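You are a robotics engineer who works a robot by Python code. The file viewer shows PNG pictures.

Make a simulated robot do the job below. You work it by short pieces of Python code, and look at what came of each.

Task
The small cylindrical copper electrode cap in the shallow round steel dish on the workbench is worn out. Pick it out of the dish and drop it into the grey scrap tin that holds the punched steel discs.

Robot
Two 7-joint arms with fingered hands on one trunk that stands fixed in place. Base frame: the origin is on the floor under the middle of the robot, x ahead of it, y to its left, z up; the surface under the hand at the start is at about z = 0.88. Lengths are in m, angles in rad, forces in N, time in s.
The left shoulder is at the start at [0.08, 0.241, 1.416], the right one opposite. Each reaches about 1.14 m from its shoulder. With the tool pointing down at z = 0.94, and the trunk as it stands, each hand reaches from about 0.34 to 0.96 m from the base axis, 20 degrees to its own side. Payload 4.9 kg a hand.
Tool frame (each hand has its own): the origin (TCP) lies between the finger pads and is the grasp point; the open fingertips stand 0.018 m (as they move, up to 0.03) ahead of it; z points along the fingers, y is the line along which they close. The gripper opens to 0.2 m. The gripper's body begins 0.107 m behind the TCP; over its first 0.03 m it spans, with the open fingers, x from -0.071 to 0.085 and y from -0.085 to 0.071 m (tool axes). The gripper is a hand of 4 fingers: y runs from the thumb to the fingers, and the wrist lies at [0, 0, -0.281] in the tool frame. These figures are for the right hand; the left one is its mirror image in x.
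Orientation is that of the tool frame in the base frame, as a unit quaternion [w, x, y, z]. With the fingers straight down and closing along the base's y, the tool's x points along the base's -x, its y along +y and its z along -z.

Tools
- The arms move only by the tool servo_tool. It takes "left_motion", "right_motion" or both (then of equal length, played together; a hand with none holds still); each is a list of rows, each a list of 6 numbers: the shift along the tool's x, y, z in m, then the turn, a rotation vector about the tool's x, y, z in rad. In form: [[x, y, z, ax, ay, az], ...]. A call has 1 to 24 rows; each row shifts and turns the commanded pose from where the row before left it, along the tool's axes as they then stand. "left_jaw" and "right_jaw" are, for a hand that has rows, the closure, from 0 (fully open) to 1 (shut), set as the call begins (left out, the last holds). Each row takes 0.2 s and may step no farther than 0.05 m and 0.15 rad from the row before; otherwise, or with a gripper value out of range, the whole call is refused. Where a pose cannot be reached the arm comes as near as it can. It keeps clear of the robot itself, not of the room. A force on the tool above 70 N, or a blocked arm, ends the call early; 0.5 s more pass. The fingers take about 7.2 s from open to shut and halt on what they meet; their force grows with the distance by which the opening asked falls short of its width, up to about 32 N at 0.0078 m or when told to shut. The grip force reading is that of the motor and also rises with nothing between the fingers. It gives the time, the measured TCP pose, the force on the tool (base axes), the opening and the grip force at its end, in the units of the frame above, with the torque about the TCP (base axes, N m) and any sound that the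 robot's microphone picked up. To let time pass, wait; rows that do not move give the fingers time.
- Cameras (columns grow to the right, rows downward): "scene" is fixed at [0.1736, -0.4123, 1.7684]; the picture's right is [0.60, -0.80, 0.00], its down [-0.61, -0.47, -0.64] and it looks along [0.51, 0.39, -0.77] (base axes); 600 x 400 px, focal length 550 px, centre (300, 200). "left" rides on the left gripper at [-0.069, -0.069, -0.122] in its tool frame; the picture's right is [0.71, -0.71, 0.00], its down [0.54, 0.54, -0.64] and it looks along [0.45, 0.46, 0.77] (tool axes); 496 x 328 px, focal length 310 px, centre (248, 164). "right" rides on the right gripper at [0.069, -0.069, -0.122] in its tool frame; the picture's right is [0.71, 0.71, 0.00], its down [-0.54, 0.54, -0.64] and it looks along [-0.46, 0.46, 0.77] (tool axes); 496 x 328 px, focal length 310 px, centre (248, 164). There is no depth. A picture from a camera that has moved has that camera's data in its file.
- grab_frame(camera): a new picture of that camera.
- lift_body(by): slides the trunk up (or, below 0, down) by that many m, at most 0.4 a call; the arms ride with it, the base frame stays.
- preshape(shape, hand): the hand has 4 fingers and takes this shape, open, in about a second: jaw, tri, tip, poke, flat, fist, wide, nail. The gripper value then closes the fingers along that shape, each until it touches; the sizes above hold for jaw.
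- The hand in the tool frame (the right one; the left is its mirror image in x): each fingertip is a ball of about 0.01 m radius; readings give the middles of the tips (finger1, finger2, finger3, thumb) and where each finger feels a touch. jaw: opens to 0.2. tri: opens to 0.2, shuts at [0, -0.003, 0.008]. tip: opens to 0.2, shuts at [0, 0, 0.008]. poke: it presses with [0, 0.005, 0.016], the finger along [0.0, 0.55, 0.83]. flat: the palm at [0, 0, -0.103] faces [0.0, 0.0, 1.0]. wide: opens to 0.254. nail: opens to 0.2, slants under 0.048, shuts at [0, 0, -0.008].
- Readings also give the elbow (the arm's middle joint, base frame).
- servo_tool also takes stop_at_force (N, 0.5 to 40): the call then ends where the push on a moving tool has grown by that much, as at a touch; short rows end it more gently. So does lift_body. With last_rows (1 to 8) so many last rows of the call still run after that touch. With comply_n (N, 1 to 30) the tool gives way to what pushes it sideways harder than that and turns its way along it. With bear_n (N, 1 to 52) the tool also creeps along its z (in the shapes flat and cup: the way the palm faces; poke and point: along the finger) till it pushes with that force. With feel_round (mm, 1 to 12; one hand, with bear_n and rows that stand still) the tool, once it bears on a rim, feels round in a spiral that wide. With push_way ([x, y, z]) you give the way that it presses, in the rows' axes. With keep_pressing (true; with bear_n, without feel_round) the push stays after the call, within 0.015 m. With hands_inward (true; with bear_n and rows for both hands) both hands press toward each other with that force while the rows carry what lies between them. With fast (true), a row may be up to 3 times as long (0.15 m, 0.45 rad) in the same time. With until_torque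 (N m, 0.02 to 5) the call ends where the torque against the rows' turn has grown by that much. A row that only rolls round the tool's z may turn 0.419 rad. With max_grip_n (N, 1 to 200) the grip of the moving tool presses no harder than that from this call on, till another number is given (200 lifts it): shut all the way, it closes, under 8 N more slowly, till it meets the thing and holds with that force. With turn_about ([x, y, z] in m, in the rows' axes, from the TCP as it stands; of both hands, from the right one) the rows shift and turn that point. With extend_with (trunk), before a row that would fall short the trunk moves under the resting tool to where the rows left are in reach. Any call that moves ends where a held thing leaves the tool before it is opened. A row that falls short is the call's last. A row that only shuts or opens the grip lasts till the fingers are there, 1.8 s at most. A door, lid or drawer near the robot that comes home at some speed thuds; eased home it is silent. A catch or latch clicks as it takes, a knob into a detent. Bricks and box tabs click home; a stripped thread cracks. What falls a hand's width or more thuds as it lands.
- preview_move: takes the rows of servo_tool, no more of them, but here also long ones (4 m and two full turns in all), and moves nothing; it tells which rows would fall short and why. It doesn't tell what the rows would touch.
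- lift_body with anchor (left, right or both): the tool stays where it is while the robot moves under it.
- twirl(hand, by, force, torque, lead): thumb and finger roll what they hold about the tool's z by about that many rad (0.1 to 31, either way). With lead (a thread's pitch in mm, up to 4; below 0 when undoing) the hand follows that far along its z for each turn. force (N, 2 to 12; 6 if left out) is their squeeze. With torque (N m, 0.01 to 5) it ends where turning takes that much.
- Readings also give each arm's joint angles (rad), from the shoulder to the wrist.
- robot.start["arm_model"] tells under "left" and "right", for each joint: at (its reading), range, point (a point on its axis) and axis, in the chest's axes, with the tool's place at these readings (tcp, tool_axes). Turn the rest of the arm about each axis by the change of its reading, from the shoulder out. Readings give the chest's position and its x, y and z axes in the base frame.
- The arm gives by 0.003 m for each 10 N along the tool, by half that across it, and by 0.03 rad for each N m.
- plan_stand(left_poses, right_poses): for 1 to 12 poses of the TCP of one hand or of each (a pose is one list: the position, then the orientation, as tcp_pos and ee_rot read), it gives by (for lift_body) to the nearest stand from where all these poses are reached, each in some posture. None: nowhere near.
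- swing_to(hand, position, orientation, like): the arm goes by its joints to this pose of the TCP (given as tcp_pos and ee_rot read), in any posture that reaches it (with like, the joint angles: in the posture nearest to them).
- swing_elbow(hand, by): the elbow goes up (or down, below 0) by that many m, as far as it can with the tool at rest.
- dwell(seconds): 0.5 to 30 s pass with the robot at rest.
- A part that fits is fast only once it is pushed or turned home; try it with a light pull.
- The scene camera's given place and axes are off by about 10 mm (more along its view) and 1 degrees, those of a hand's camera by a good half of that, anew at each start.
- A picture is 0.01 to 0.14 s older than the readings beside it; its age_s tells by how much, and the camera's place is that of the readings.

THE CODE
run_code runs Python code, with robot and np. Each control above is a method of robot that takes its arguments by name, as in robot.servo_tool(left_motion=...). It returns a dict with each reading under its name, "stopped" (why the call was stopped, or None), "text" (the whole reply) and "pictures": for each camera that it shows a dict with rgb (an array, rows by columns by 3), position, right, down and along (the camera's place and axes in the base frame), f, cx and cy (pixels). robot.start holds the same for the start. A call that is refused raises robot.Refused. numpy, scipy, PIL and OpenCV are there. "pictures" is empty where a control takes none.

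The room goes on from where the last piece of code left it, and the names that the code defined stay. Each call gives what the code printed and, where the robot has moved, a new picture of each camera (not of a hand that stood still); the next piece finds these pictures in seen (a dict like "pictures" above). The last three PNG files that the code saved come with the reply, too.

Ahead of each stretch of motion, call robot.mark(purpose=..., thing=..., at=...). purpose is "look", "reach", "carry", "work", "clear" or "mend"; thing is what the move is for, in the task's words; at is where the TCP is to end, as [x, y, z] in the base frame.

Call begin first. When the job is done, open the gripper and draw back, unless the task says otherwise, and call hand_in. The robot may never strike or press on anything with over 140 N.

Request:
begin()

```text
The code runs in /workdir/runs/start0.
time: 0.0
left_tcp_pos: [0.7195, 0.3773, 1.2015]
left_ee_rot: [-0.001, 0.0, 1.0, -0.001]
left_contact_force: [-0.2, 1.0, -0.2]
left_wrist_torque: [-0.03, -0.01, -0.01]
left_width: 0.1997
left_finger_force: 0.0
left_shape: jaw
left_fingertips: [[-0.1102, -0.0008, 0.0087], [0.0007, 0.1101, 0.0074], [0.1098, -0.0006, 0.0071], [0.0003, -0.1097, 0.008]]
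left_joint angles: [-0.473, 1.307, 1.124, 1.63, -1.302, -2.016, 0.536]
left_elbow: [0.4847, 0.0746, 1.3166]
right_tcp_pos: [0.7294, -0.3199, 1.1808]
right_ee_rot: [-0.001, 0.0, 1.0, 0.0]
right_contact_force: [0.3, 0.2, 0.0]
right_wrist_torque: [0.03, 0.04, -0.01]
right_width: 0.2
right_finger_force: 0.0
right_shape: jaw
right_fingertips: [[0.109, 0.0, 0.008], [0.0003, 0.1093, 0.0073], [-0.109, 0.0003, 0.0075], [-0.0003, -0.1105, 0.0088]]
right_joint angles: [0.806, 1.262, -1.119, 1.634, 1.255, -2.016, -0.888]
right_elbow: [0.4032, -0.5245, 1.2972]
trunk travel left (down, up): [-0.434, 0.406]
chest position: [0.0067, -0.0026, 1.4157]
chest axes: [[1.0, 0.0, -0.0055], [0.0, 1.0, 0.0012], [0.0055, -0.0012, 1.0]]
at 0 s; pictures: scene, right, left
```

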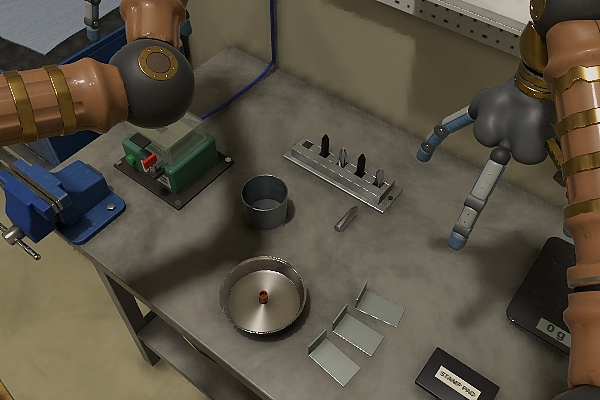

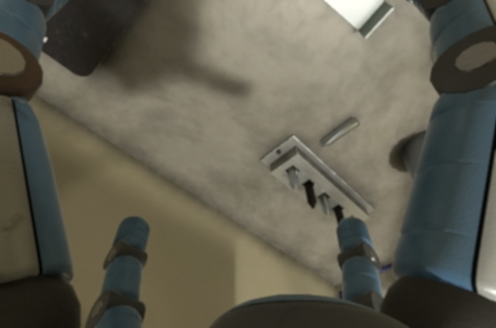

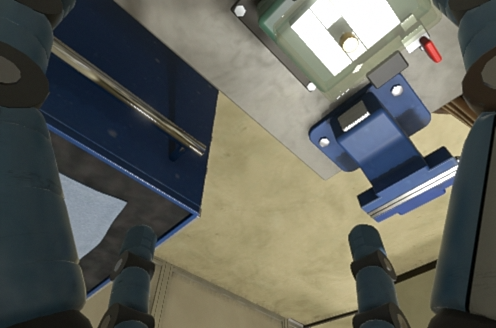

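```python
from PIL import Image
import numpy as np
P=robot.start['pictures']
for k,v in P.items():
    print(k,{a:b for a,b in v.items() if a!='rgb'})
s=P['scene']
im=Image.fromarray(s['rgb'])
im.crop((200,150,380,350)).resize((1080,1200),Image.LANCZOS).save('a.png')
im.resize((1500,1000),Image.LANCZOS).save('b.png')
def ray(p,u,v):
    d=np.array(p['along'])+np.array(p['right'])*(u-p['cx'])/p['f']+np.array(p['down'])*(v-p['cy'])/p['f']
    return np.array(p['position']),d
def hit(p,u,v,z):
    o,d=ray(p,u,v); return o+d*(z-o[2])/d[2]
def proj(p,X):
    r=np.array(X)-np.array(p['position']); z=r@np.array(p['along'])
    return np.array([p['cx']+p['f']*(r@np.array(p['right']))/z,p['cy']+p['f']*(r@np.array(p['down']))/z])
print(hit(s,263,300,.885),hit(s,264,192,.94),hit(s,265,213,.88))
print(robot.start.keys()); print(robot.start['arm_model'])
```

```text
scene {'position': array([ 0.1736, -0.4123,  1.7684]), 'right': array([ 0.6048, -0.7964,  0.    ]), 'down': array([-0.6135, -0.4659, -0.6376]), 'along': array([ 0.5078,  0.3856, -0.7704]), 'f': 549.5, 'cx': 300.0, 'cy': 200.0, 'age_s': 0.097}
right {'position': array([ 0.6622, -0.3892,  1.3034]), 'right': array([-0.7073,  0.7069,  0.0008]), 'down': array([0.5417, 0.5412, 0.6431]), 'along': array([ 0.4542,  0.4554, -0.7657]), 'f': 310.5, 'cx': 248.0, 'cy': 164.0, 'age_s': 0.033}
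left {'position': array([0.7872, 0.3089, 1.3236]), 'right': array([-7.087e-01, -7.055e-01,  4.000e-04]), 'down': array([-0.5391,  0.542 ,  0.6447]), 'along': array([-0.4551,  0.4566, -0.7645]), 'f': 310.5, 'cx': 248.0, 'cy': 164.0, 'age_s': 0.027}
[ 0.52781345 -0.05907406  0.885     ] [0.69288515 0.07155719 0.94      ] [0.68794765 0.06872809 0.88      ]
dict_keys(['stopped', 'text', 'time', 'left_tcp_pos', 'left_ee_rot', 'left_contact_force', 'left_wrist_torque', 'left_width', 'left_finger_force', 'left_shape', 'left_fingertips', 'left_joint angles', 'left_elbow', 'right_tcp_pos', 'right_ee_rot', 'right_contact_force', 'right_wrist_torque', 'right_width', 'right_finger_force', 'right_shape', 'right_fingertips', 'right_joint angles', 'right_elbow', 'trunk travel left (down, up)', 'chest position', 'chest axes', 'pictures', 'arm_model'])
{'left': {'at': [-0.47351, 1.30655, 1.12364, 1.63084, -1.30219, -2.01638, 0.53529], 'range': [[-1.8675, 1.8675], [-1.15192, 2.16421], [-2.56563, 2.56563], [0.03491, 2.56563], [-2.86234, 2.86234], [-2.00713, 2.00713], [-3.00197, 3.00197]], 'point': [[0.0716, 0.2428, 0.1106], [0.0722, 0.2427, 0.0003], [0.1877, 0.1836, -0.0341], [0.4781, 0.0768, -0.0968], [0.5753, 0.1631, -0.0491], [0.7035, 0.3811, 0.0727], [0.7042, 0.3809, 0.0027]], 'axis': [[-0.0055, 0.0012, 1.0], [-0.456, -0.89, -0.0014], [-0.8605, 0.4405, 0.2559], [0.0077, -0.4911, 0.8711], [-0.4568, -0.7766, -0.4338], [0.8597, -0.5108, 0.0091], [-0.0095, 0.0019, 1.0]], 'slides': [False, False, False, False, False, False, False], 'tcp': [0.7062, 0.3805, -0.208], 'tool_axes': [[-1.0, 0.0007, -0.0095], [0.0007, 1.0, -0.0019], [0.0095, -0.0019, -1.0]]}, 'right': {'at': [0.80721, 1.26222, -1.11928, 1.63415, 1.25472, -2.01655, -0.88872], 'range': [[-1.8675, 1.8675], [-1.15192, 2.16421], [-2.56563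, 2.56563], [0.03491, 2.56563], [-2.86234, 2.86234], [-2.00713, 2.00713], [-3.00197, 3.00197]], 'point': [[0.0716, -0.2391, 0.1112], [0.0722, -0.2392, 0.0009], [0.1608, -0.3316, -0.0393], [0.3982, -0.5253, -0.1156], [0.5194, -0.4772, -0.0692], [0.7148, -0.3173, 0.0536], [0.7155, -0.3174, -0.0164]], 'axis': [[0.0055, -0.0012, -1.0], [-0.7223, -0.6915, -0.0031], [0.6605, -0.6886, -0.2993], [-0.1309, -0.4981, 0.8572], [0.6961, 0.5695, 0.4372], [0.6303, -0.7763, 0.0077], [0.0101, -0.0018, -0.9999]], 'slides': [False, False, False, False, False, False, False], 'tcp': [0.7176, -0.3178, -0.2271], 'tool_axes': [[-0.9999, 0.0001, -0.0101], [0.0001, 1.0, -0.0018], [0.0101, -0.0018, -0.9999]]}}
at 0 s; pictures: a.png, b.png
```

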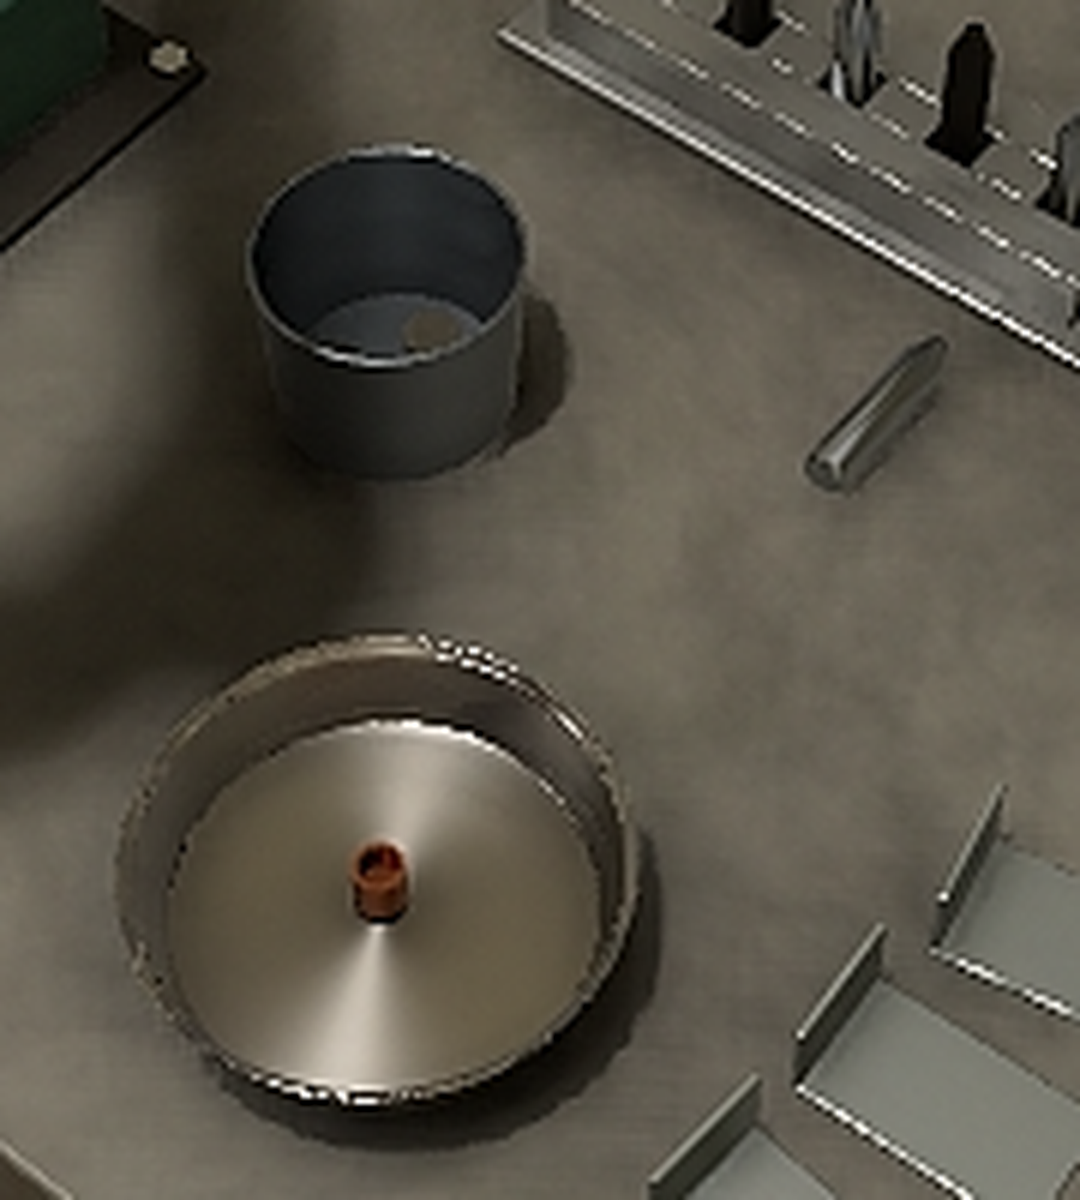

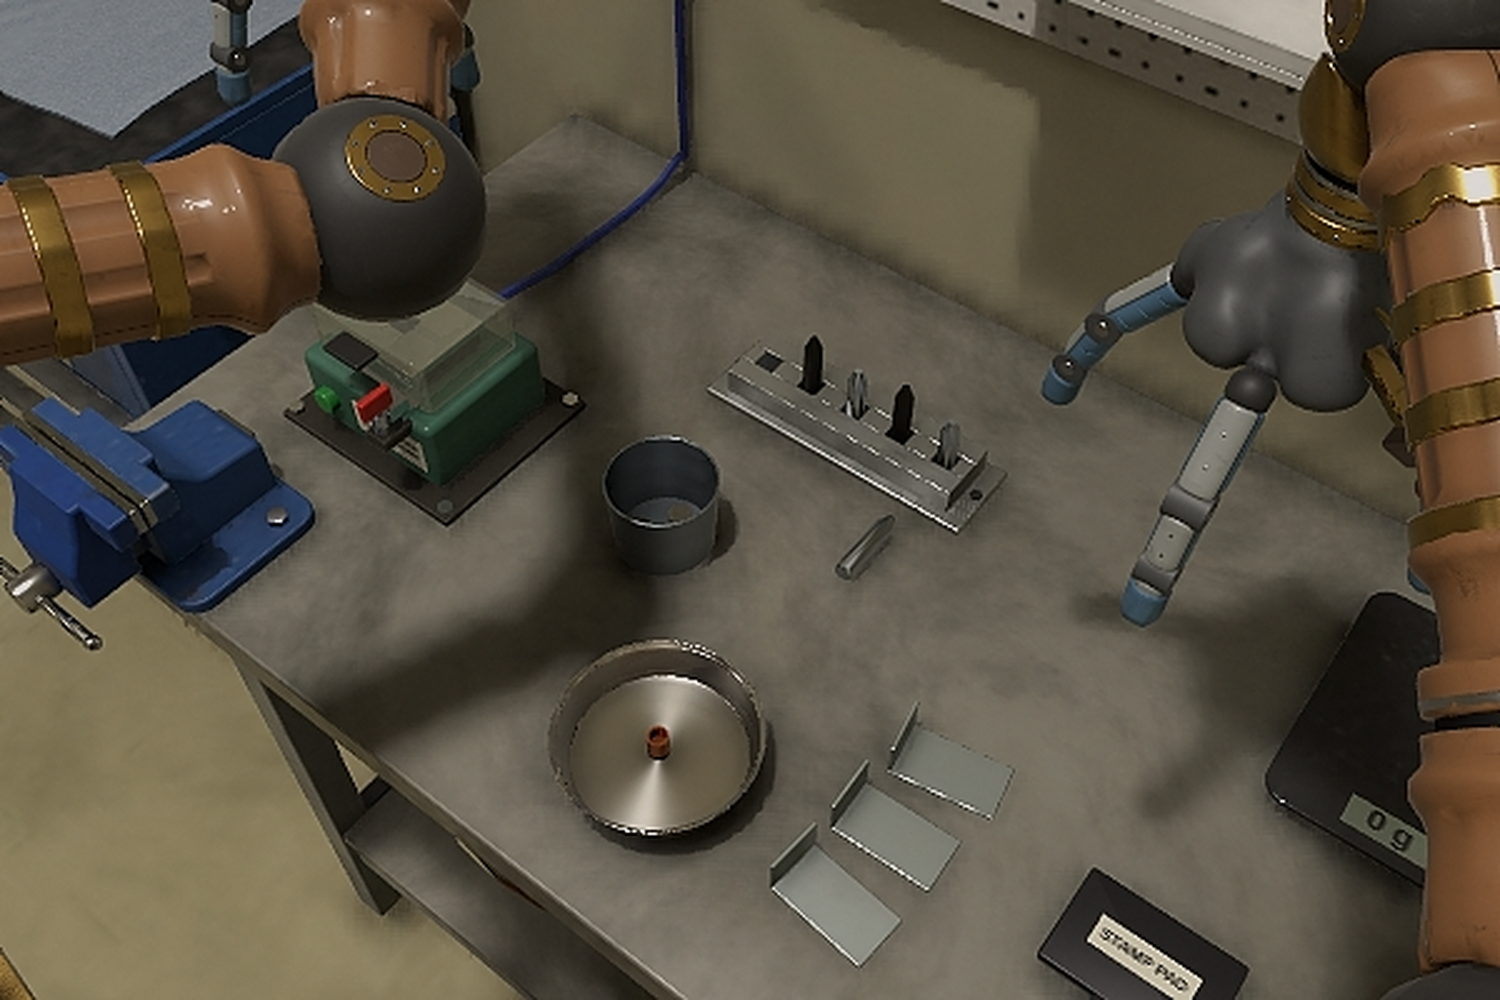

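```python
from scipy.optimize import least_squares
from scipy.spatial.transform import Rotation as Rot
def c2(u,v): return (200+u/6,150+v/6)
def fitc(p,pts,z):
    X=np.array([hit(p,*q,z)[:2] for q in pts])
    r=least_squares(lambda a:np.linalg.norm(X-a[:2],axis=1)-a[2],[*X.mean(0),.05]); return r.x.round(4)
dishrim=[c2(*q) for q in [(117,880),(637,870),(385,637),(350,1103),(200,712),(570,722),(560,1022),(180,1025)]]
dishbot=[c2(*q) for q in [(168,900),(603,900),(390,720),(250,770),(540,775)]]
tinrim=[c2(*q) for q in [(249,262),(528,250),(390,148),(385,363),(290,335),(490,185)]]
tinbot=[c2(*q) for q in [(390,480),(300,450),(480,452),(516,400)]]
for z in (.88,.90,.91,.92,.93): print('dish',z,fitc(s,dishrim,z))
print('dishbot',fitc(s,dishbot,.883))
for z in (.94,.95,.96): print('tin',z,fitc(s,tinrim,z))
print(fitc(s,tinbot,.88))
print('cap top',[hit(s,*c2(379,862),z) for z in (.9,.905)], hit(s,*c2(381,901),.883), np.linalg.norm(hit(s,*c2(353,880),.895)-hit(s,*c2(407,880),.895)))
Image.fromarray(P['right']['rgb']).resize((1488,984),Image.LANCZOS).save('a.png')
def R_of(q): return Rot.from_quat([q[1],q[2],q[3],q[0]])
def rows(p0,R0,ps,Rs):
    out=[];p=np.array(p0,float);R=R0
    for q,S in zip(ps,Rs):
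        out.append([*R.inv().apply(np.array(q)-p),*(R.inv()*S).as_rotvec()]);p=np.array(q);R=S
    return [[float(x) for x in r] for r in out]
D=R_of([0,0,1,0])
def Y(deg): return Rot.from_euler('z',deg,degrees=True)*D
st=robot.start
for yaw in (0,30,45,-30,-45,90):
    r=robot.preview_move(right_motion=rows(st['right_tcp_pos'],R_of(st['right_ee_rot']),[[.53,-.06,1.0],[.53,-.06,.90],[.53,-.06,1.0],[.68,.065,1.0],[.68,.065,.96]],[Y(yaw)]*5))
    print(yaw,r['text'])
```

```text
dish 0.88 [ 0.5402 -0.0476  0.0794]
dish 0.9 [ 0.5319 -0.0558  0.0776]
dish 0.91 [ 0.5278 -0.0599  0.0767]
dish 0.92 [ 0.5237 -0.064   0.0758]
dish 0.93 [ 0.5196 -0.0681  0.0749]
dishbot [ 0.5281 -0.0616  0.0658]
tin 0.94 [0.6931 0.0703 0.046 ]
tin 0.95 [0.6869 0.0645 0.0454]
tin 0.96 [0.6806 0.0586 0.0449]
[0.6882 0.067  0.0428]
cap top [array([ 0.53187599, -0.0571032 ,  0.9       ]), array([ 0.52981314, -0.05914833,  0.905     ])] [ 0.52890168 -0.05921636  0.883     ] 0.016208734837588234
0 every row is in reach
right fingertips at the last pose, as now bent (base frame): [[0.571, 0.065, 0.952], [0.68, 0.174, 0.952], [0.789, 0.065, 0.952], [0.68, -0.045, 0.952]]
30 every row is in reach
right fingertips at the last pose, as now bent (base frame): [[0.586, 0.011, 0.952], [0.626, 0.16, 0.952], [0.775, 0.12, 0.952], [0.735, -0.03, 0.952]]
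45 every row is in reach
right fingertips at the last pose, as now bent (base frame): [[0.603, -0.012, 0.952], [0.603, 0.142, 0.952], [0.757, 0.142, 0.952], [0.758, -0.012, 0.952]]
-30 every row is in reach
right fingertips at the last pose, as now bent (base frame): [[0.586, 0.12, 0.952], [0.735, 0.16, 0.952], [0.775, 0.011, 0.952], [0.625, -0.03, 0.952]]
-45 every row is in reach
right fingertips at the last pose, as now bent (base frame): [[0.603, 0.142, 0.952], [0.757, 0.142, 0.952], [0.757, -0.012, 0.952], [0.603, -0.012, 0.952]]
90 every row is in reach
right fingertips at the last pose, as now bent (base frame): [[0.68, -0.044, 0.952], [0.571, 0.065, 0.952], [0.68, 0.174, 0.952], [0.79, 0.065, 0.952]]
at 0 s; pictures: scene, a.png
```

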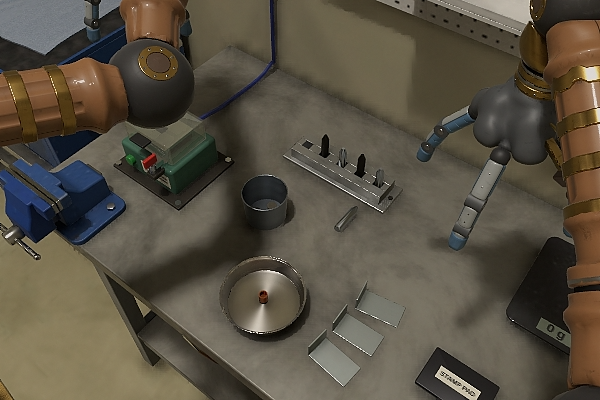

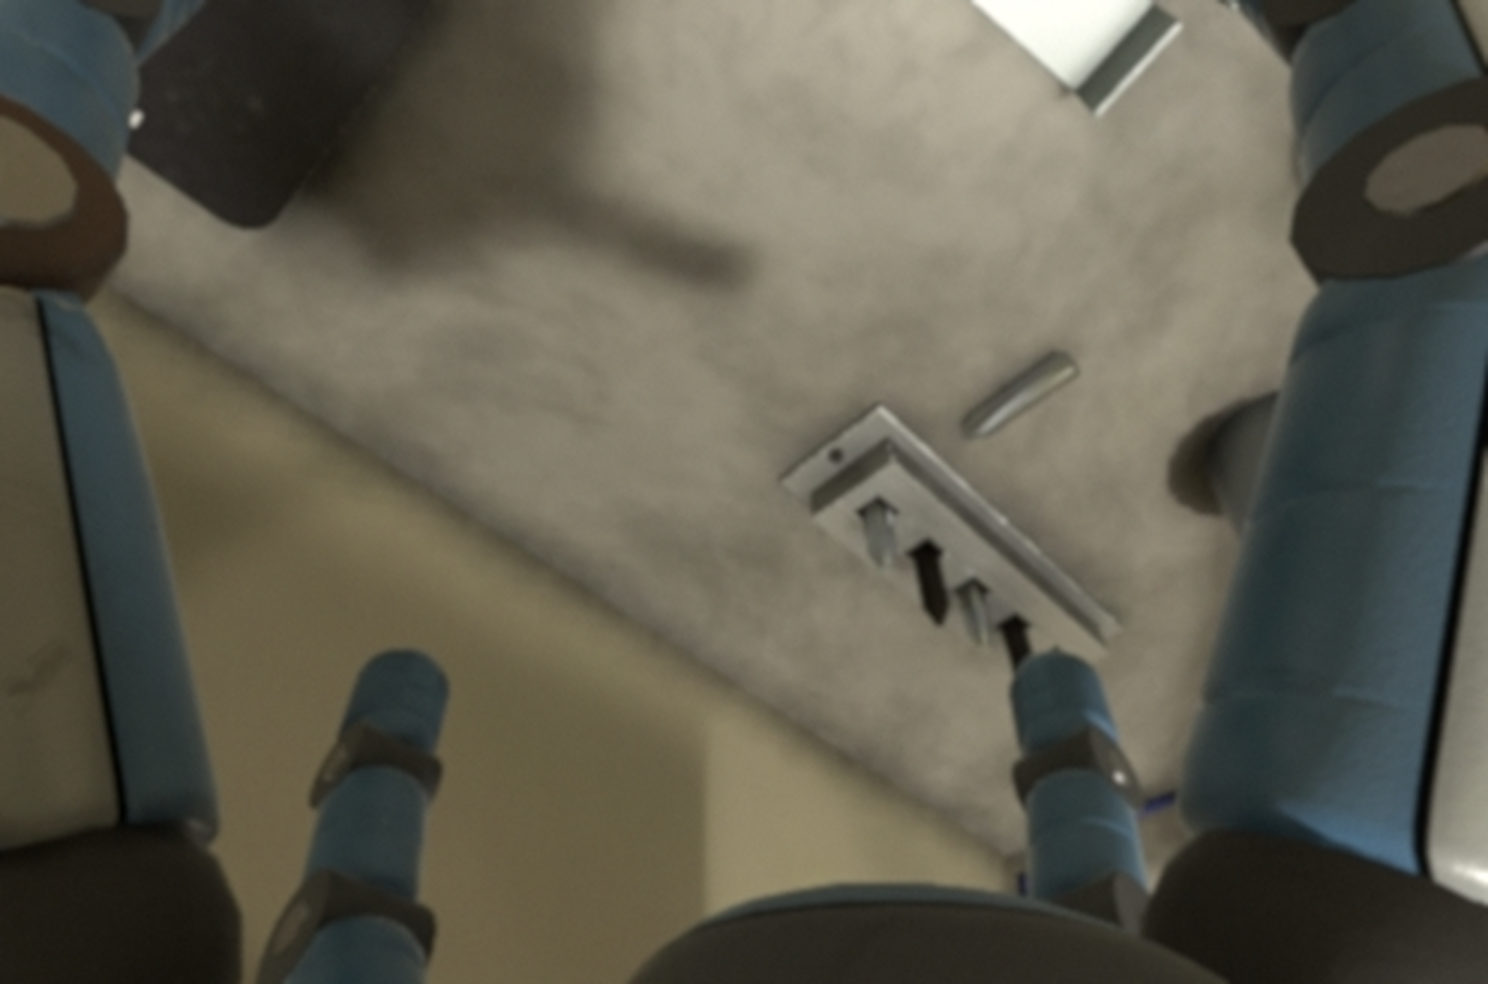

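```python
def tri(obs):
    A=np.zeros((3,3));b=np.zeros(3)
    for p,u,v in obs:
        o,d=ray(p,u,v);d=d/np.linalg.norm(d);M=np.eye(3)-np.outer(d,d);A+=M;b+=M@o
    X=np.linalg.solve(A,b);return X.round(4),[(proj(p,X)-[u,v]).round(1) for p,u,v in obs]
r0=P['right']
for a,b in [((881,405),(957,531)),((782,481),(1007,472))]:
    print(tri([(r0,a[0]/3,a[1]/3),(s,b[0]/2.5,b[1]/2.5)]),hit(r0,a[0]/3,a[1]/3,.883),hit(s,b[0]/2.5,b[1]/2.5,.883))
def bez(C,n):
    C=[np.array(c,float) for c in C];out=[]
    for i in range(1,n+1):
        t=i/n;t=t*t*(3-2*t);Q=C
        while len(Q)>1: Q=[a*(1-t)+b*t for a,b in zip(Q,Q[1:])]
        out.append(Q[0])
    return out
cmd=np.array(st['right_tcp_pos']);goal=np.array([.529,-.06,.975])
ps=bez([cmd,[.529,-.06,1.12],goal],22)
m=rows(cmd,R_of(st['right_ee_rot']),ps,[D]*len(ps))
robot.mark(purpose='reach',thing='copper electrode cap',at=goal.tolist())
r=robot.servo_tool(right_motion=m,right_jaw=0.74);cmd=goal
print(r['text'])
```

```text
(array([ 0.8114, -0.1371,  0.9049]), [array([0.4, 4.2]), array([0.7, 3.2])]) [ 0.81473947 -0.13012057  0.883     ] [ 0.83369844 -0.12451465  0.883     ]
(array([ 0.8811, -0.1401,  0.9123]), [array([0. , 4.8]), array([0.4, 3.9])]) [ 0.88997057 -0.12940863  0.883     ] [ 0.91409824 -0.12460369  0.883     ]
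time: 5.3
left_tcp_pos: [0.7197, 0.3776, 1.2012]
left_ee_rot: [-0.001, 0.0, 1.0, 0.0]
left_contact_force: [-0.1, -0.1, 0.2]
left_wrist_torque: [0.01, -0.01, 0.0]
left_width: 0.1997
left_finger_force: 0.1
left_shape: jaw
left_fingertips: [[-0.1102, -0.0008, 0.0087], [0.0007, 0.1101, 0.0074], [0.1098, -0.0006, 0.0071], [0.0003, -0.1097, 0.008]]
left_joint angles: [-0.475, 1.306, 1.124, 1.628, -1.302, -2.016, 0.538]
left_elbow: [0.4847, 0.0746, 1.3166]
right_tcp_pos: [0.5279, -0.059, 0.9765]
right_ee_rot: [-0.001, 0.0, 1.0, 0.001]
right_contact_force: [-0.4, 0.1, -0.3]
right_wrist_torque: [-0.01, -0.03, 0.0]
right_width: 0.0524
right_finger_force: 0.1
right_shape: jaw
right_fingertips: [[0.0349, -0.0004, 0.0082], [0.0005, 0.0347, 0.0082], [-0.0351, 0.0001, 0.0073], [0.0005, -0.0359, 0.0085]]
right_joint angles: [0.651, 1.257, -1.751, 2.087, 1.208, -1.574, -0.106]
right_elbow: [0.4408, -0.4672, 1.2702]
right joints allow a turn about the tool's z of: [3.316, -2.967]
trunk travel left (down, up): [-0.434, 0.406]
chest position: [0.0071, -0.0009, 1.4175]
chest axes: [[1.0, 0.0, -0.0052], [0.0, 1.0, 0.0005], [0.0052, -0.0005, 1.0]]
at 5 s; pictures: scene, right
```

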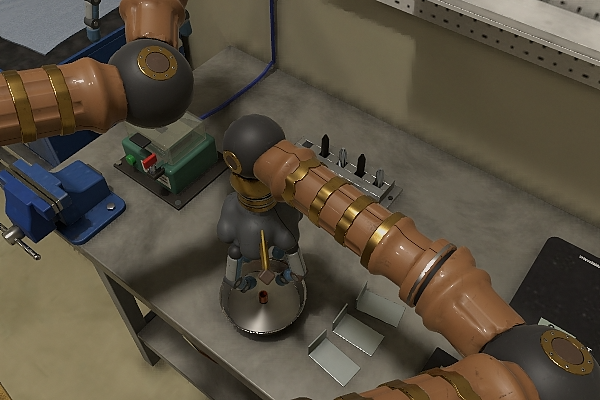

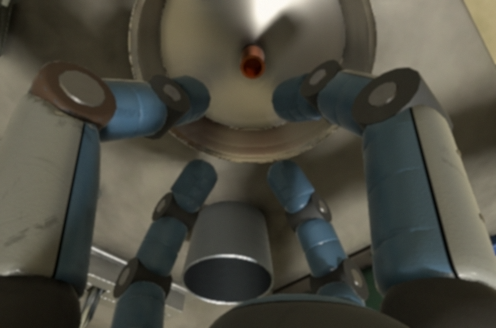

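```python
r1=seen['right'];s1=seen['scene'];rd1=r
print({a:b for a,b in r1.items() if a!='rgb'})
from PIL import ImageDraw
def tips(rd): return np.array(rd['right_tcp_pos'])+R_of(rd['right_ee_rot']).apply(rd['right_fingertips'])
def show(p,box,k,name,pts=(),rad=.01):
    im=Image.fromarray(p['rgb']).crop(box);im=im.resize((im.width*k,im.height*k),Image.BICUBIC);d=ImageDraw.Draw(im)
    for X in pts:
        u=(proj(p,X)-box[:2])*k;q=k*p['f']*rad/((X-p['position'])@p['along'])
        d.ellipse([u[0]-q,u[1]-q,u[0]+q,u[1]+q],outline='red')
    im.save(name)
show(r1,(110,0,400,328),4,'a.png',tips(r))
show(r1,(220,30,290,100),12,'b.png')
show(s1,(210,230,320,345),9,'c.png',tips(r))
```

```text
{'position': array([ 0.4607, -0.128 ,  1.0988]), 'right': array([-0.7083,  0.7059,  0.0021]), 'down': array([0.542 , 0.5419, 0.6423]), 'along': array([ 0.4522,  0.456 , -0.7665]), 'f': 310.5, 'cx': 248.0, 'cy': 164.0, 'age_s': 0.04}
at 5 s; pictures: a.png, b.png, c.png
```

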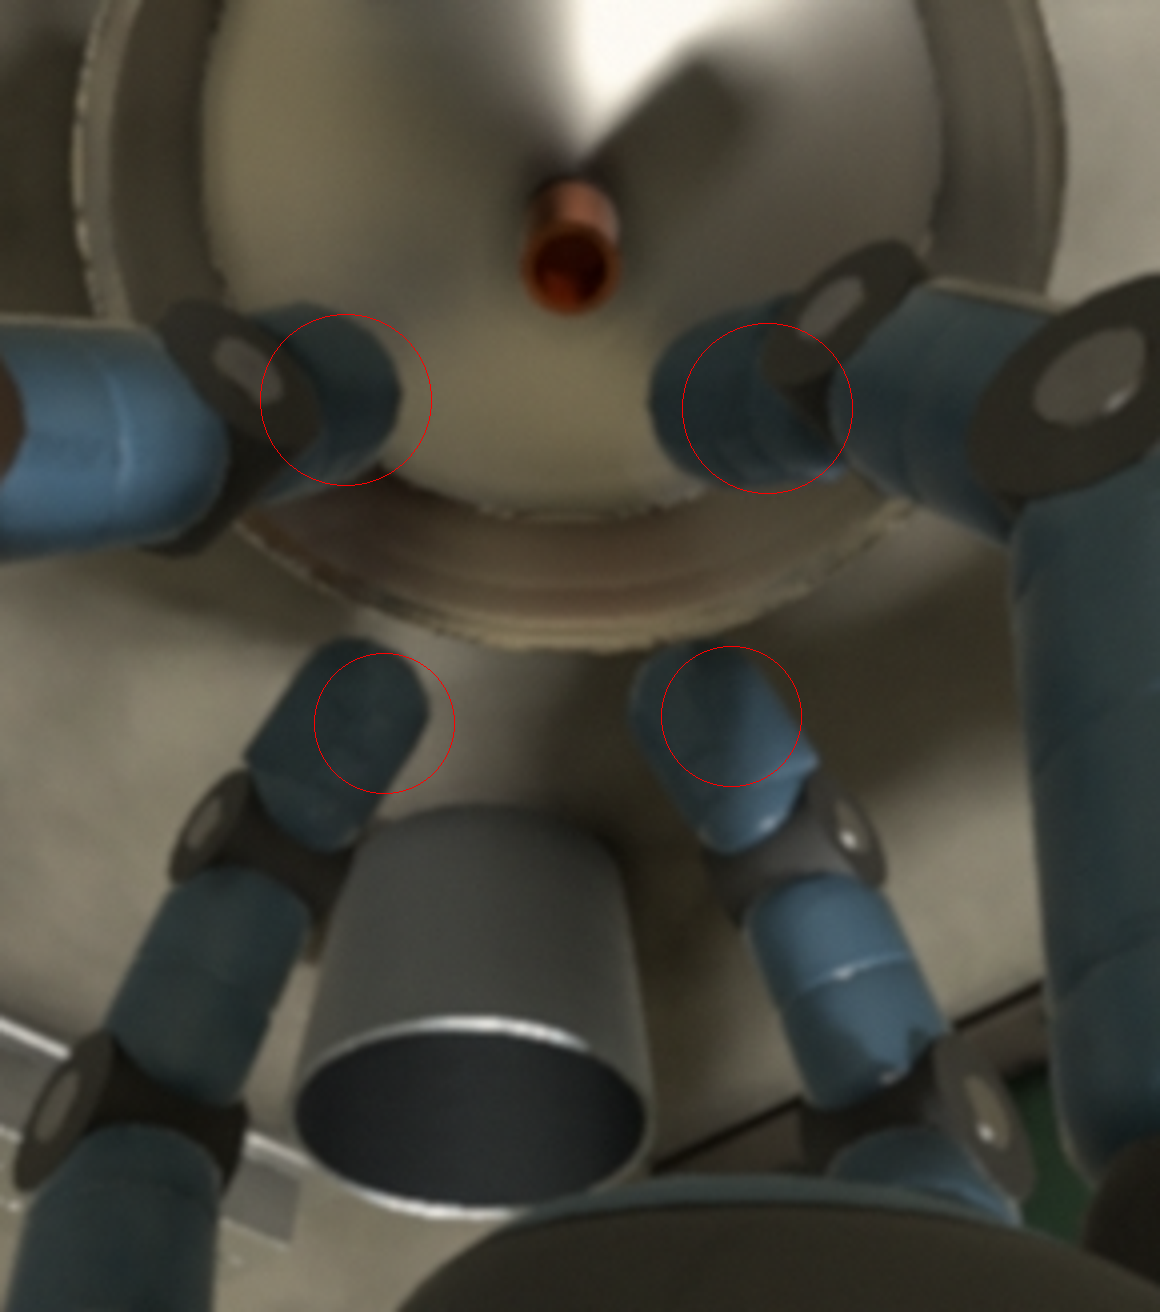

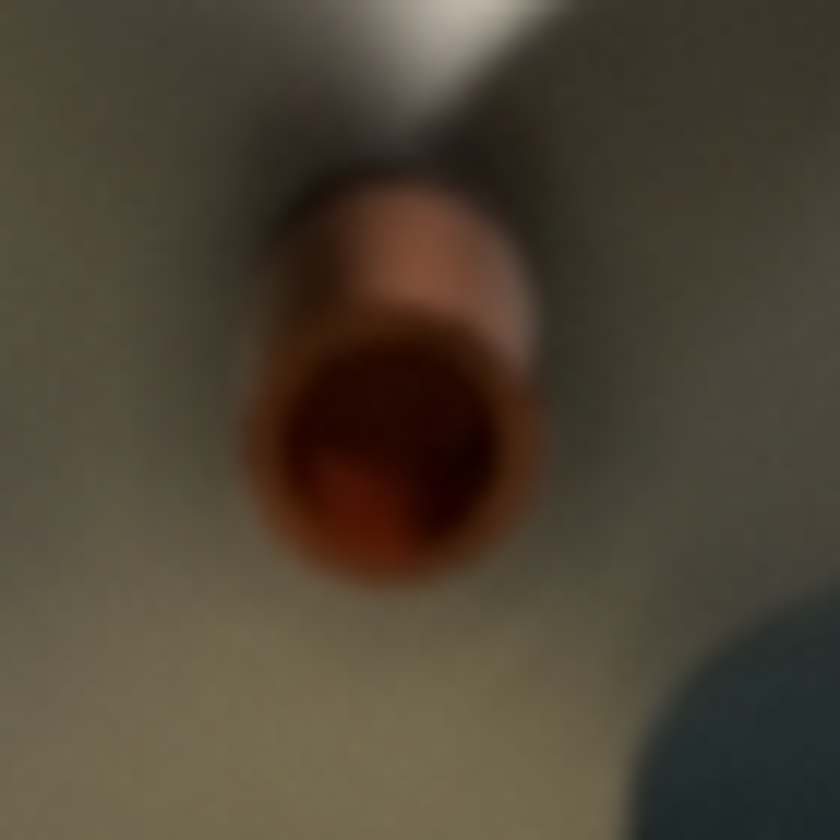

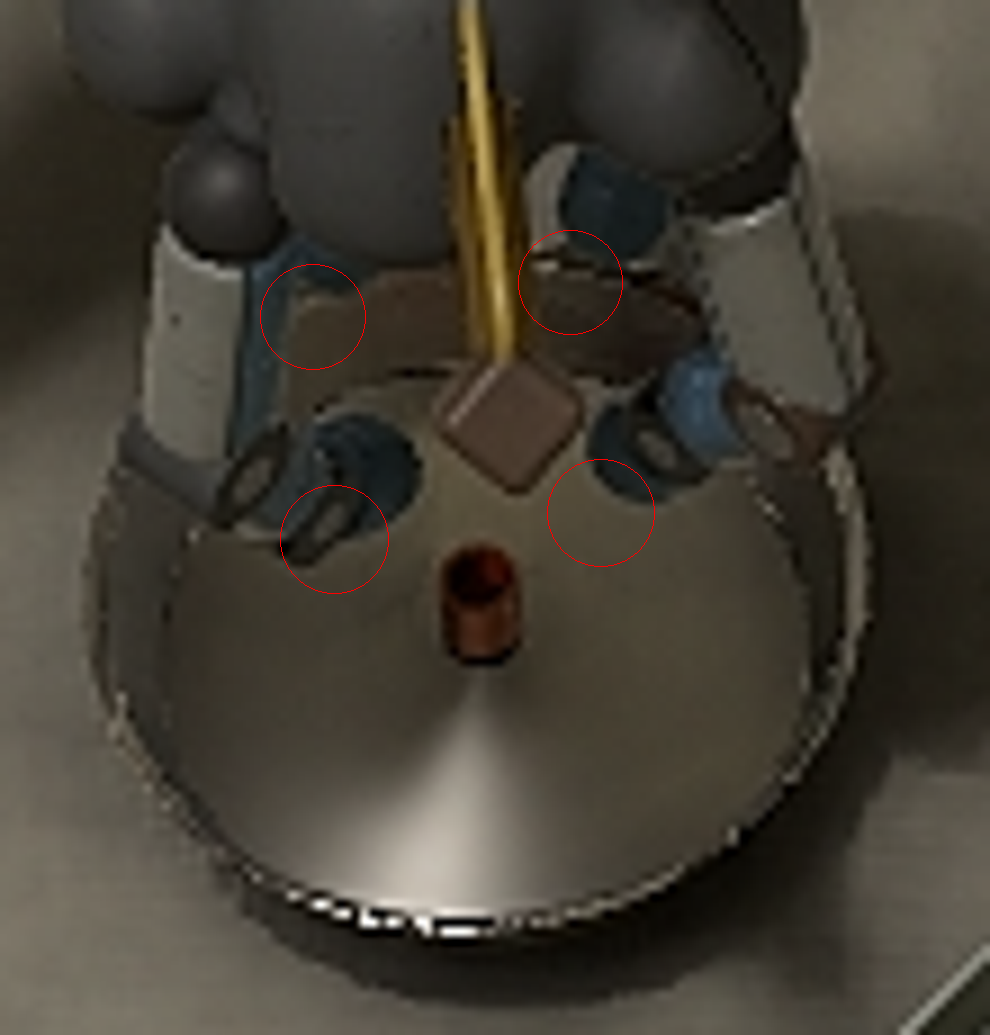

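```python
def adj(p,a):
    M=np.array([p['right'],p['down'],p['along']]).T
    N=M@Rot.from_rotvec(a[3:6]).as_matrix()
    q=dict(p);q['position']=p['position']+M@a[:3];q['right'],q['down'],q['along']=N.T;return q
h=lambda u,v:(110+u/4,v/4); sc=lambda u,v:(210+u/9,230+v/9)
T0=tips(st);T1=tips(rd1)
def circ(p,pts,c,z,rad,sig):
    o=[]
    for q in pts:
        X=hit(p,*q,z);d=X[:2]-c;Xn=np.array([*(c+d/np.linalg.norm(d)*rad),z])
        o.append(np.sign(np.linalg.norm(d)-rad)*np.linalg.norm(proj(p,Xn)-q)/sig)
    return o
extra=[]
def res(x):
    a,b=x[:6],x[6:12];S=adj(s,a);H0=adj(r0,b);H1=adj(r1,b)
    cap=x[12:15];k1=x[15:17];k2=x[17:19];zt=x[19];dc=x[20:22];zr,rr,rb=x[22:25];tc=x[25:27];tz,tr=x[27:29];kz=x[29];k3=x[30:32];trb=x[32]
    o=[*(a[:3]/[.008,.008,.015]),*(a[3:]/.013),*(b[:3]/[.004,.004,.008]),*(b[3:]/.008),(zt-.88)/.005,(kz-.005)/.003,(trb-tr)/.002]
    for X,q in zip(T1,[h(737,400),h(700,711),h(358,708),h(314,390)]): o+=list((proj(H1,X)-q)/1.2)
    for X,q in zip(T0[1:3],[(352,231),(134,231)]): o+=list((proj(H0,X)-q)/1.5)
    for X,q in zip(T1[[0,2,3]],[sc(367,470),sc(612,207),sc(642,447)]): o+=list((proj(S,X)-q)/.7)
    o+=list((proj(H1,cap)-(220+392/12,30+443/12))/.5)+list((proj(S,cap)-sc(480,578))/.5)
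    for p,q in extra: o+=list((proj(adj(p,b),cap)-q)/.7)
    for k,z,A,B in [(k1,kz,(881,405),(957,531)),(k2,kz,(782,481),(1007,472)),(k3,.002,(1072,90),(918,727))]:
        X=[*k,zt+z];o+=list((proj(H0,X)-np.array(A)/3)/1)+list((proj(S,X)-np.array(B)/2.5)/1)
    o+=circ(S,dishrim,dc,zr,rr,.8)+circ(S,dishbot,dc,zt+.002,rb,.8)+circ(S,tinrim,tc,tz,tr,.8)+circ(S,tinbot,tc,zt,trb,1)
    o+=circ(H1,[h(78,170),h(1064,170),h(580,652),h(380,610),h(800,595),h(105,10),h(1040,10)],dc,zr,rr,1.5)
    o+=circ(H1,[h(205,150),h(940,150),h(570,517),h(220,10),h(420,484)],dc,zt+.002,rb,1.5)
    o+=circ(H1,[h(295,1110),h(650,1125),h(470,1022),h(460,1213),h(350,1050),h(590,1050),h(350,1185)],tc,tz,tr,1.2)
    o+=circ(H1,[h(490,805),h(400,820),h(590,835)],tc,zt,trb,1.5)
    return np.array(o)
x0=np.array([0]*12+[.53,-.06,.9,.81,-.13,.89,-.13,.88,.528,-.06,.91,.077,.065,.687,.065,.95,.045,.005,.63,-.22,.044],float)
def solve():
    f=least_squares(res,x0,x_scale=.01);x=f.x;sd=np.sqrt(np.diag(np.linalg.inv(f.jac.T@f.jac)))
    np.set_printoptions(suppress=True,precision=4)
    print('cost',f.cost,len(f.fun));print('cams',x[:12]);print('cap',x[12:15],sd[12:15]);print('table',x[19],sd[19]);print('dish',x[20:25]);print('tin',x[25:29],sd[25:29]);print(f.fun.round(1));return x
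x=solve()
```

```text
cost 19.765672462469226 94
cams [-0.0027  0.0021  0.0137 -0.0125 -0.007  -0.0125  0.003   0.0015 -0.0045
 -0.0015  0.0069 -0.0058]
cap [ 0.5098 -0.0683  0.915 ] [0.0025 0.0027 0.0083]
table 0.8812908613429338 0.0021062298474972567
dish [ 0.5112 -0.0666  0.9156  0.0749  0.0647]
tin [0.6668 0.0606 0.9465 0.0435] [0.0022 0.0019 0.0019 0.0006]
[-0.3  0.3  0.9 -1.  -0.5 -1.   0.7  0.4 -0.6 -0.2  0.9 -0.7  0.3 -0.1
 -0.3 -1.7  0.5 -0.4 -1.6  0.2  0.1  1.3  0.4  1.6  1.3 -1.1  0.5  0.2
  0.1 -0.3  1.1 -0.6  0.1  0.   0.   0.   0.   0.2  0.1  0.3  0.  -0.2
  0.3 -0.2  0.4 -0.1 -0.8 -0.2 -1.2 -0.  -0.2  0.3  0.8 -0.8 -2.3 -0.8
 -0.2 -0.3  0.2  0.8 -0.1  0.4  0.2  1.1  0.6  0.5  0.4 -0.1 -0.3 -0.
 -0.3 -0.7  0.7 -0.   0.6 -0.3  0.6  0.7 -0.2 -1.1 -0.2  0.6  0.2  0.1
 -0.5 -0.8  0.5  0.1 -0.6 -0.3 -0.2  0.4  0.2  0.3]
at 5 s; pictures: none, as the robot has not moved
```

```python
print(hit(adj(r1,x[6:12]),220+392/12,30+443/12,.906))
goal=np.array([.5125,-.0657,.9055])
ps=bez([cmd,[.5125,-.0657,.96],[.5125,-.0657,.935],goal],10)
robot.mark(purpose='reach',thing='copper electrode cap',at=goal.tolist())
r=robot.servo_tool(right_motion=rows(cmd,D,ps,[D]*len(ps)),right_jaw=0.81,stop_at_force=5);cmd=goal
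def rep(r): print('\n'.join(l for l in r['text'].split('\n') if not l.startswith(('left','chest','trunk'))))
rep(r)
r2=robot.grab_frame(camera='right')['pictures']['right'];rd2=r
show(adj(r2,x[6:12]),(160,70,330,230),7,'a.png',tips(r))
```

```text
[ 0.5123 -0.0656  0.906 ]
time: 8.9
right_tcp_pos: [0.5136, -0.0654, 0.9145]
right_ee_rot: [-0.001, 0.0, 1.0, 0.0]
right_contact_force: [0.8, -0.3, 2.4]
right_wrist_torque: [0.03, 0.01, -0.01]
right_width: 0.0369
right_finger_force: 0.1
right_shape: jaw
right_fingertips: [[0.0287, -0.0008, 0.0074], [0.0002, 0.029, 0.0079], [-0.0291, 0.0001, 0.0084], [0.0, -0.029, 0.0076]]
right_touch: [[0.0268, -0.0013, 0.02], [-0.0014, 0.0273, 0.0192], [-0.0272, -0.0011, 0.0198], -]
right_joint angles: [0.681, 1.196, -1.866, 2.068, 1.098, -1.508, -0.112]
right_elbow: [0.4238, -0.467, 1.2393]
right joints allow a turn about the tool's z of: [3.491, -3.142]
stopped in row 10 (right hand): the force on the tool changed by as much as was asked; the commanded pose now lies on the row's line, as far along as the tool got
at 9 s; pictures: scene, right, a.png
```

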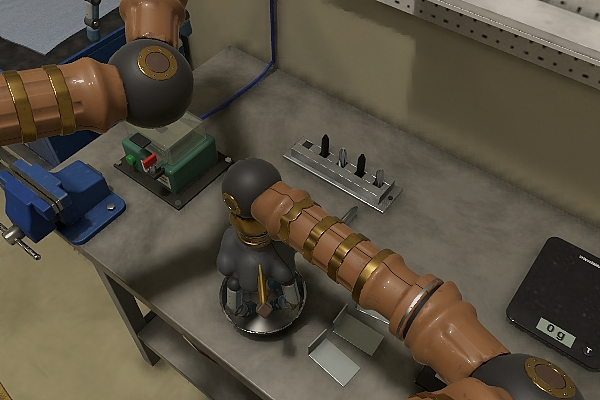

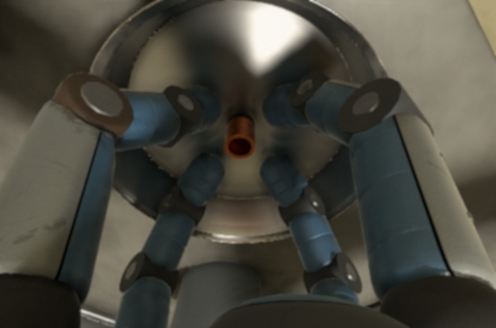

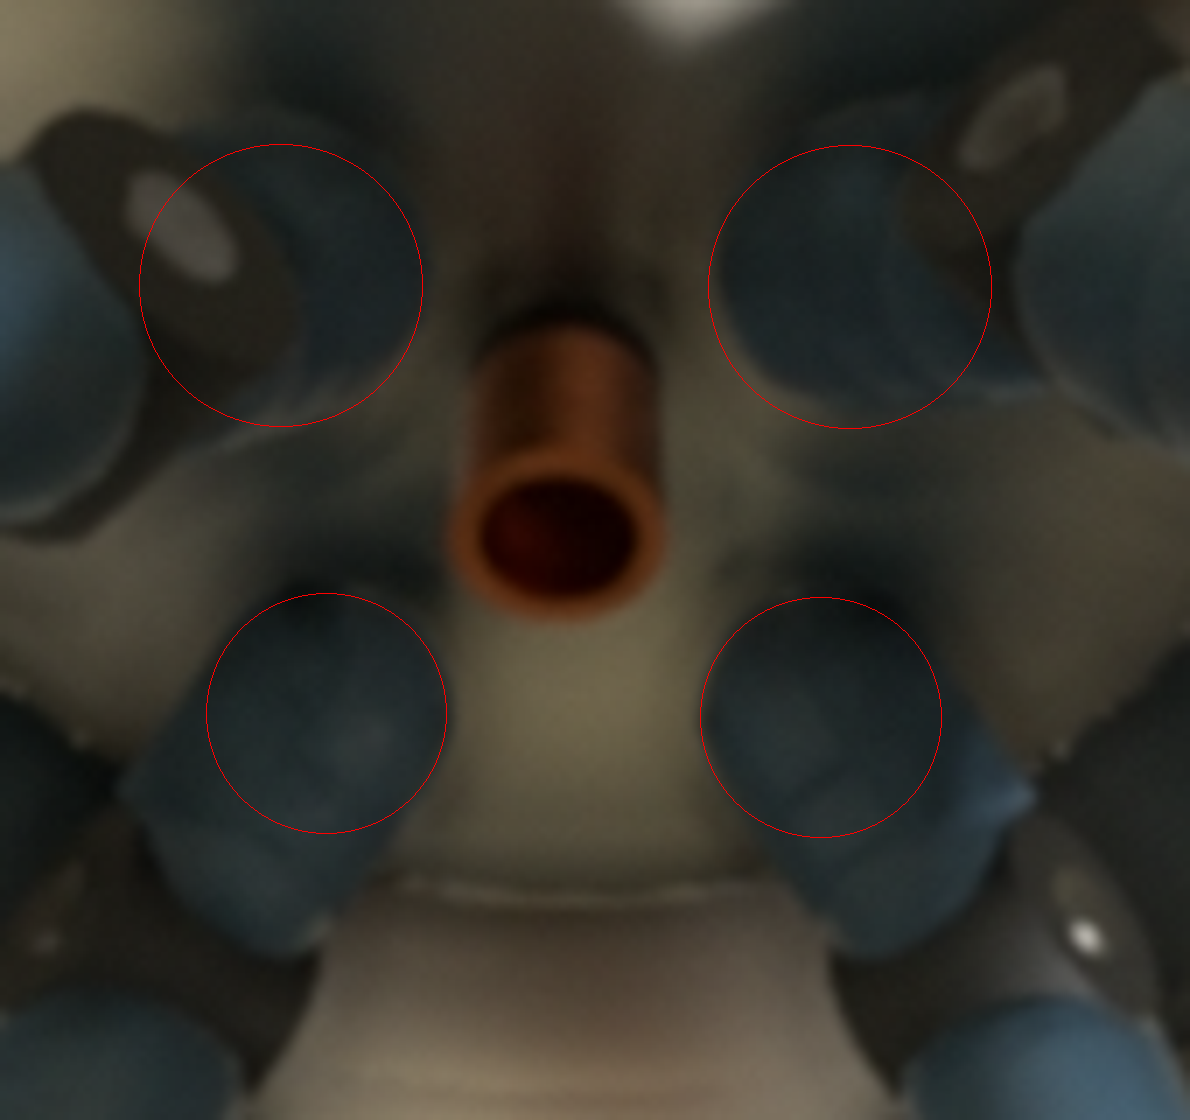

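```python
b=x[6:12]
print(tri([(adj(r1,b),220+392/12,30+443/12),(adj(r2,b),160+558/7,70+537/7)]))
for z in (.912,.915,.918): 
    print(hit(adj(r2,b),160+558/7,70+537/7,z), np.linalg.norm(hit(adj(r2,b),160+449/7,70+537/7,z)-hit(adj(r2,b),160+667/7,70+537/7,z)))
print(hit(adj(r2,b),160+565/7,70+322/7,.895))
```

```text
(array([ 0.5098, -0.0694,  0.9165]), [array([-1.1, -0.2]), array([1.4, 0.2])])
[ 0.5126 -0.0677  0.912 ] 0.016221099838905677
[ 0.511  -0.0692  0.915 ] 0.015845597732902828
[ 0.5094 -0.0708  0.918 ] 0.01547009562690004
[ 0.5066 -0.0732  0.895 ]
at 9 s; pictures: none, as the robot has not moved
```

```python
cmd=np.array([.5125,-.0657,.9140]);goal=np.array([.5106,-.0689,.9158])
ps=[(cmd+goal)/2,goal,goal,goal,goal,goal]
robot.mark(purpose='reach',thing='copper electrode cap',at=goal.tolist())
r=robot.servo_tool(right_motion=rows(cmd,D,ps,[D]*len(ps)),right_jaw=1.0,max_grip_n=8);cmd=goal
rep(r)
r3=robot.grab_frame(camera='right')['pictures']['right']
show(adj(r3,b),(160,70,330,230),6,'a.png')
```

```text
time: 10.6
right_tcp_pos: [0.5103, -0.0698, 0.9162]
right_ee_rot: [-0.001, 0.0, 1.0, 0.001]
right_contact_force: [0.6, 0.4, -1.0]
right_mean force: [-0.06, -0.19, 0.09]
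right_wrist_torque: [-0.02, -0.02, 0.0]
right_width: 0.0137
right_finger_force: 8.0
right_shape: jaw
right_fingertips: [[0.0153, 0.0001, 0.0078], [-0.0002, 0.0151, 0.0072], [-0.0152, -0.0002, 0.0075], [-0.0002, -0.0154, 0.0066]]
right_touch: [[0.0084, -0.001, 0.0083], [0.0004, 0.0064, 0.0086], [-0.0082, -0.0017, 0.0083], [0.0003, -0.0087, 0.0068]]
right_joint angles: [0.691, 1.197, -1.868, 2.079, 1.098, -1.51, -0.112]
right_elbow: [0.4207, -0.4734, 1.2418]
right joints allow a turn about the tool's z of: [3.491, -3.142]
at 11 s; pictures: scene, right, a.png
```

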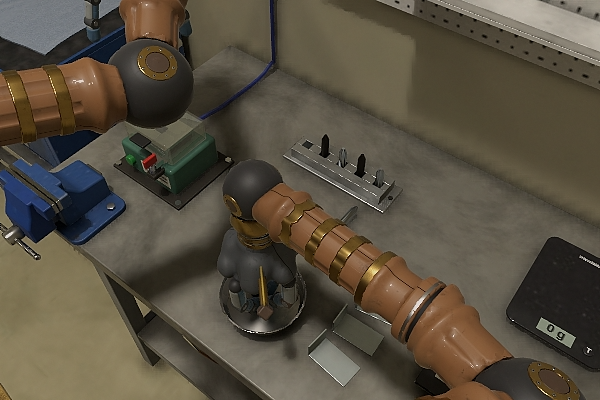

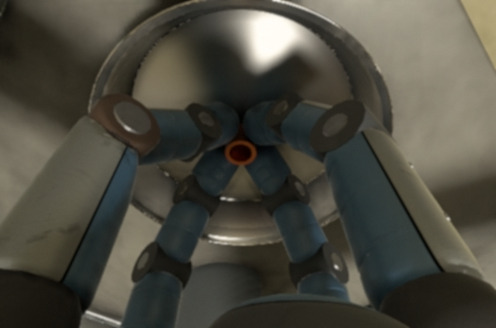

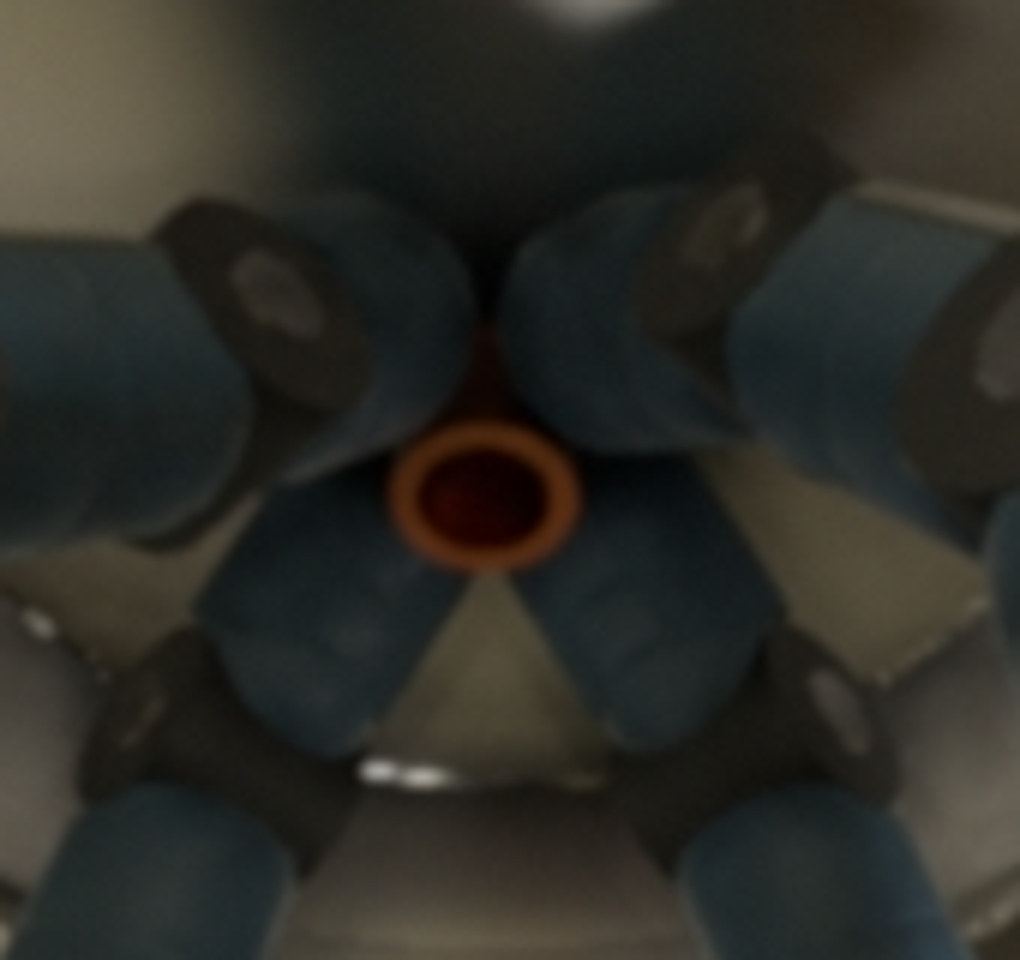

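```python
extra=[(r2,(160+558/7,70+537/7))]
res0=res
def res(x):
    o=res0(x);o[12]=(x[19]-.891)/.002;return o
x=solve()
tc=x[25:27];tz=x[27]
goal=np.array([*tc,tz+.04])
ps=bez([cmd,cmd+[0,0,.10],[.52,-.06,1.04],[*tc,1.045],goal],18)
print(np.array(ps).round(3))
m=rows(cmd,D,ps,[D]*len(ps));print(robot.preview_move(right_motion=m)['text'])
```

```text
cost 29.015895136987275 96
cams [-0.0058  0.0007  0.0152 -0.014  -0.0042 -0.0169  0.0031  0.0013 -0.0056
 -0.003   0.0065 -0.0093]
cap [ 0.5095 -0.0696  0.917 ] [0.001  0.0009 0.0021]
table 0.8864217170430785 0.0014967947780060139
dish [ 0.5102 -0.068   0.9184  0.0743  0.0636]
tin [0.6642 0.0585 0.9494 0.0432] [0.0019 0.0018 0.0017 0.0006]
[-0.7  0.1  1.  -1.1 -0.3 -1.3  0.8  0.3 -0.7 -0.4  0.8 -1.2 -2.3 -0.6
  0.2 -1.9  0.9 -0.7 -1.7  0.3 -0.3  1.7  0.5  1.   1.1 -0.9 -0.2  0.
  0.1 -0.4  1.1 -0.7  0.2 -1.6 -0.2  0.3 -0.1  2.   0.2  0.6  0.2  0.8
  0.   0.1  0.4  0.2  0.4  0.7 -0.7  0.8 -1.5  0.2  0.1  0.5  1.  -0.7
 -2.  -0.6  0.1 -0.2  0.9  0.5 -0.5  0.5  0.1  1.3  0.8  0.3  0.2  0.2
 -0.2 -0.3 -0.2 -0.8  0.4 -0.1  0.7 -0.2  0.7  0.2 -0.4 -1.1 -0.2  0.3
  0.3 -0.1 -0.7 -0.8  0.5 -0.  -0.7 -0.1 -0.3  0.7  0.4  0.4]
[[ 0.511 -0.069  0.919]
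 [ 0.511 -0.069  0.929]
 [ 0.511 -0.068  0.943]
 [ 0.512 -0.067  0.959]
 [ 0.515 -0.065  0.976]
 [ 0.521 -0.06   0.992]
 [ 0.531 -0.052  1.006]
 [ 0.545 -0.04   1.017]
 [ 0.562 -0.026  1.024]
 [ 0.582 -0.009  1.028]
 [ 0.604  0.009  1.028]
 [ 0.624  0.025  1.025]
 [ 0.64   0.039  1.019]
 [ 0.653  0.049  1.012]
 [ 0.66   0.055  1.004]
 [ 0.663  0.058  0.997]
 [ 0.664  0.058  0.991]
 [ 0.664  0.058  0.989]]
every row is in reach
right fingertips at the last pose, as now bent (base frame): [[0.65, 0.059, 0.981], [0.665, 0.074, 0.981], [0.68, 0.059, 0.981], [0.665, 0.043, 0.982]]
at 11 s; pictures: scene
```

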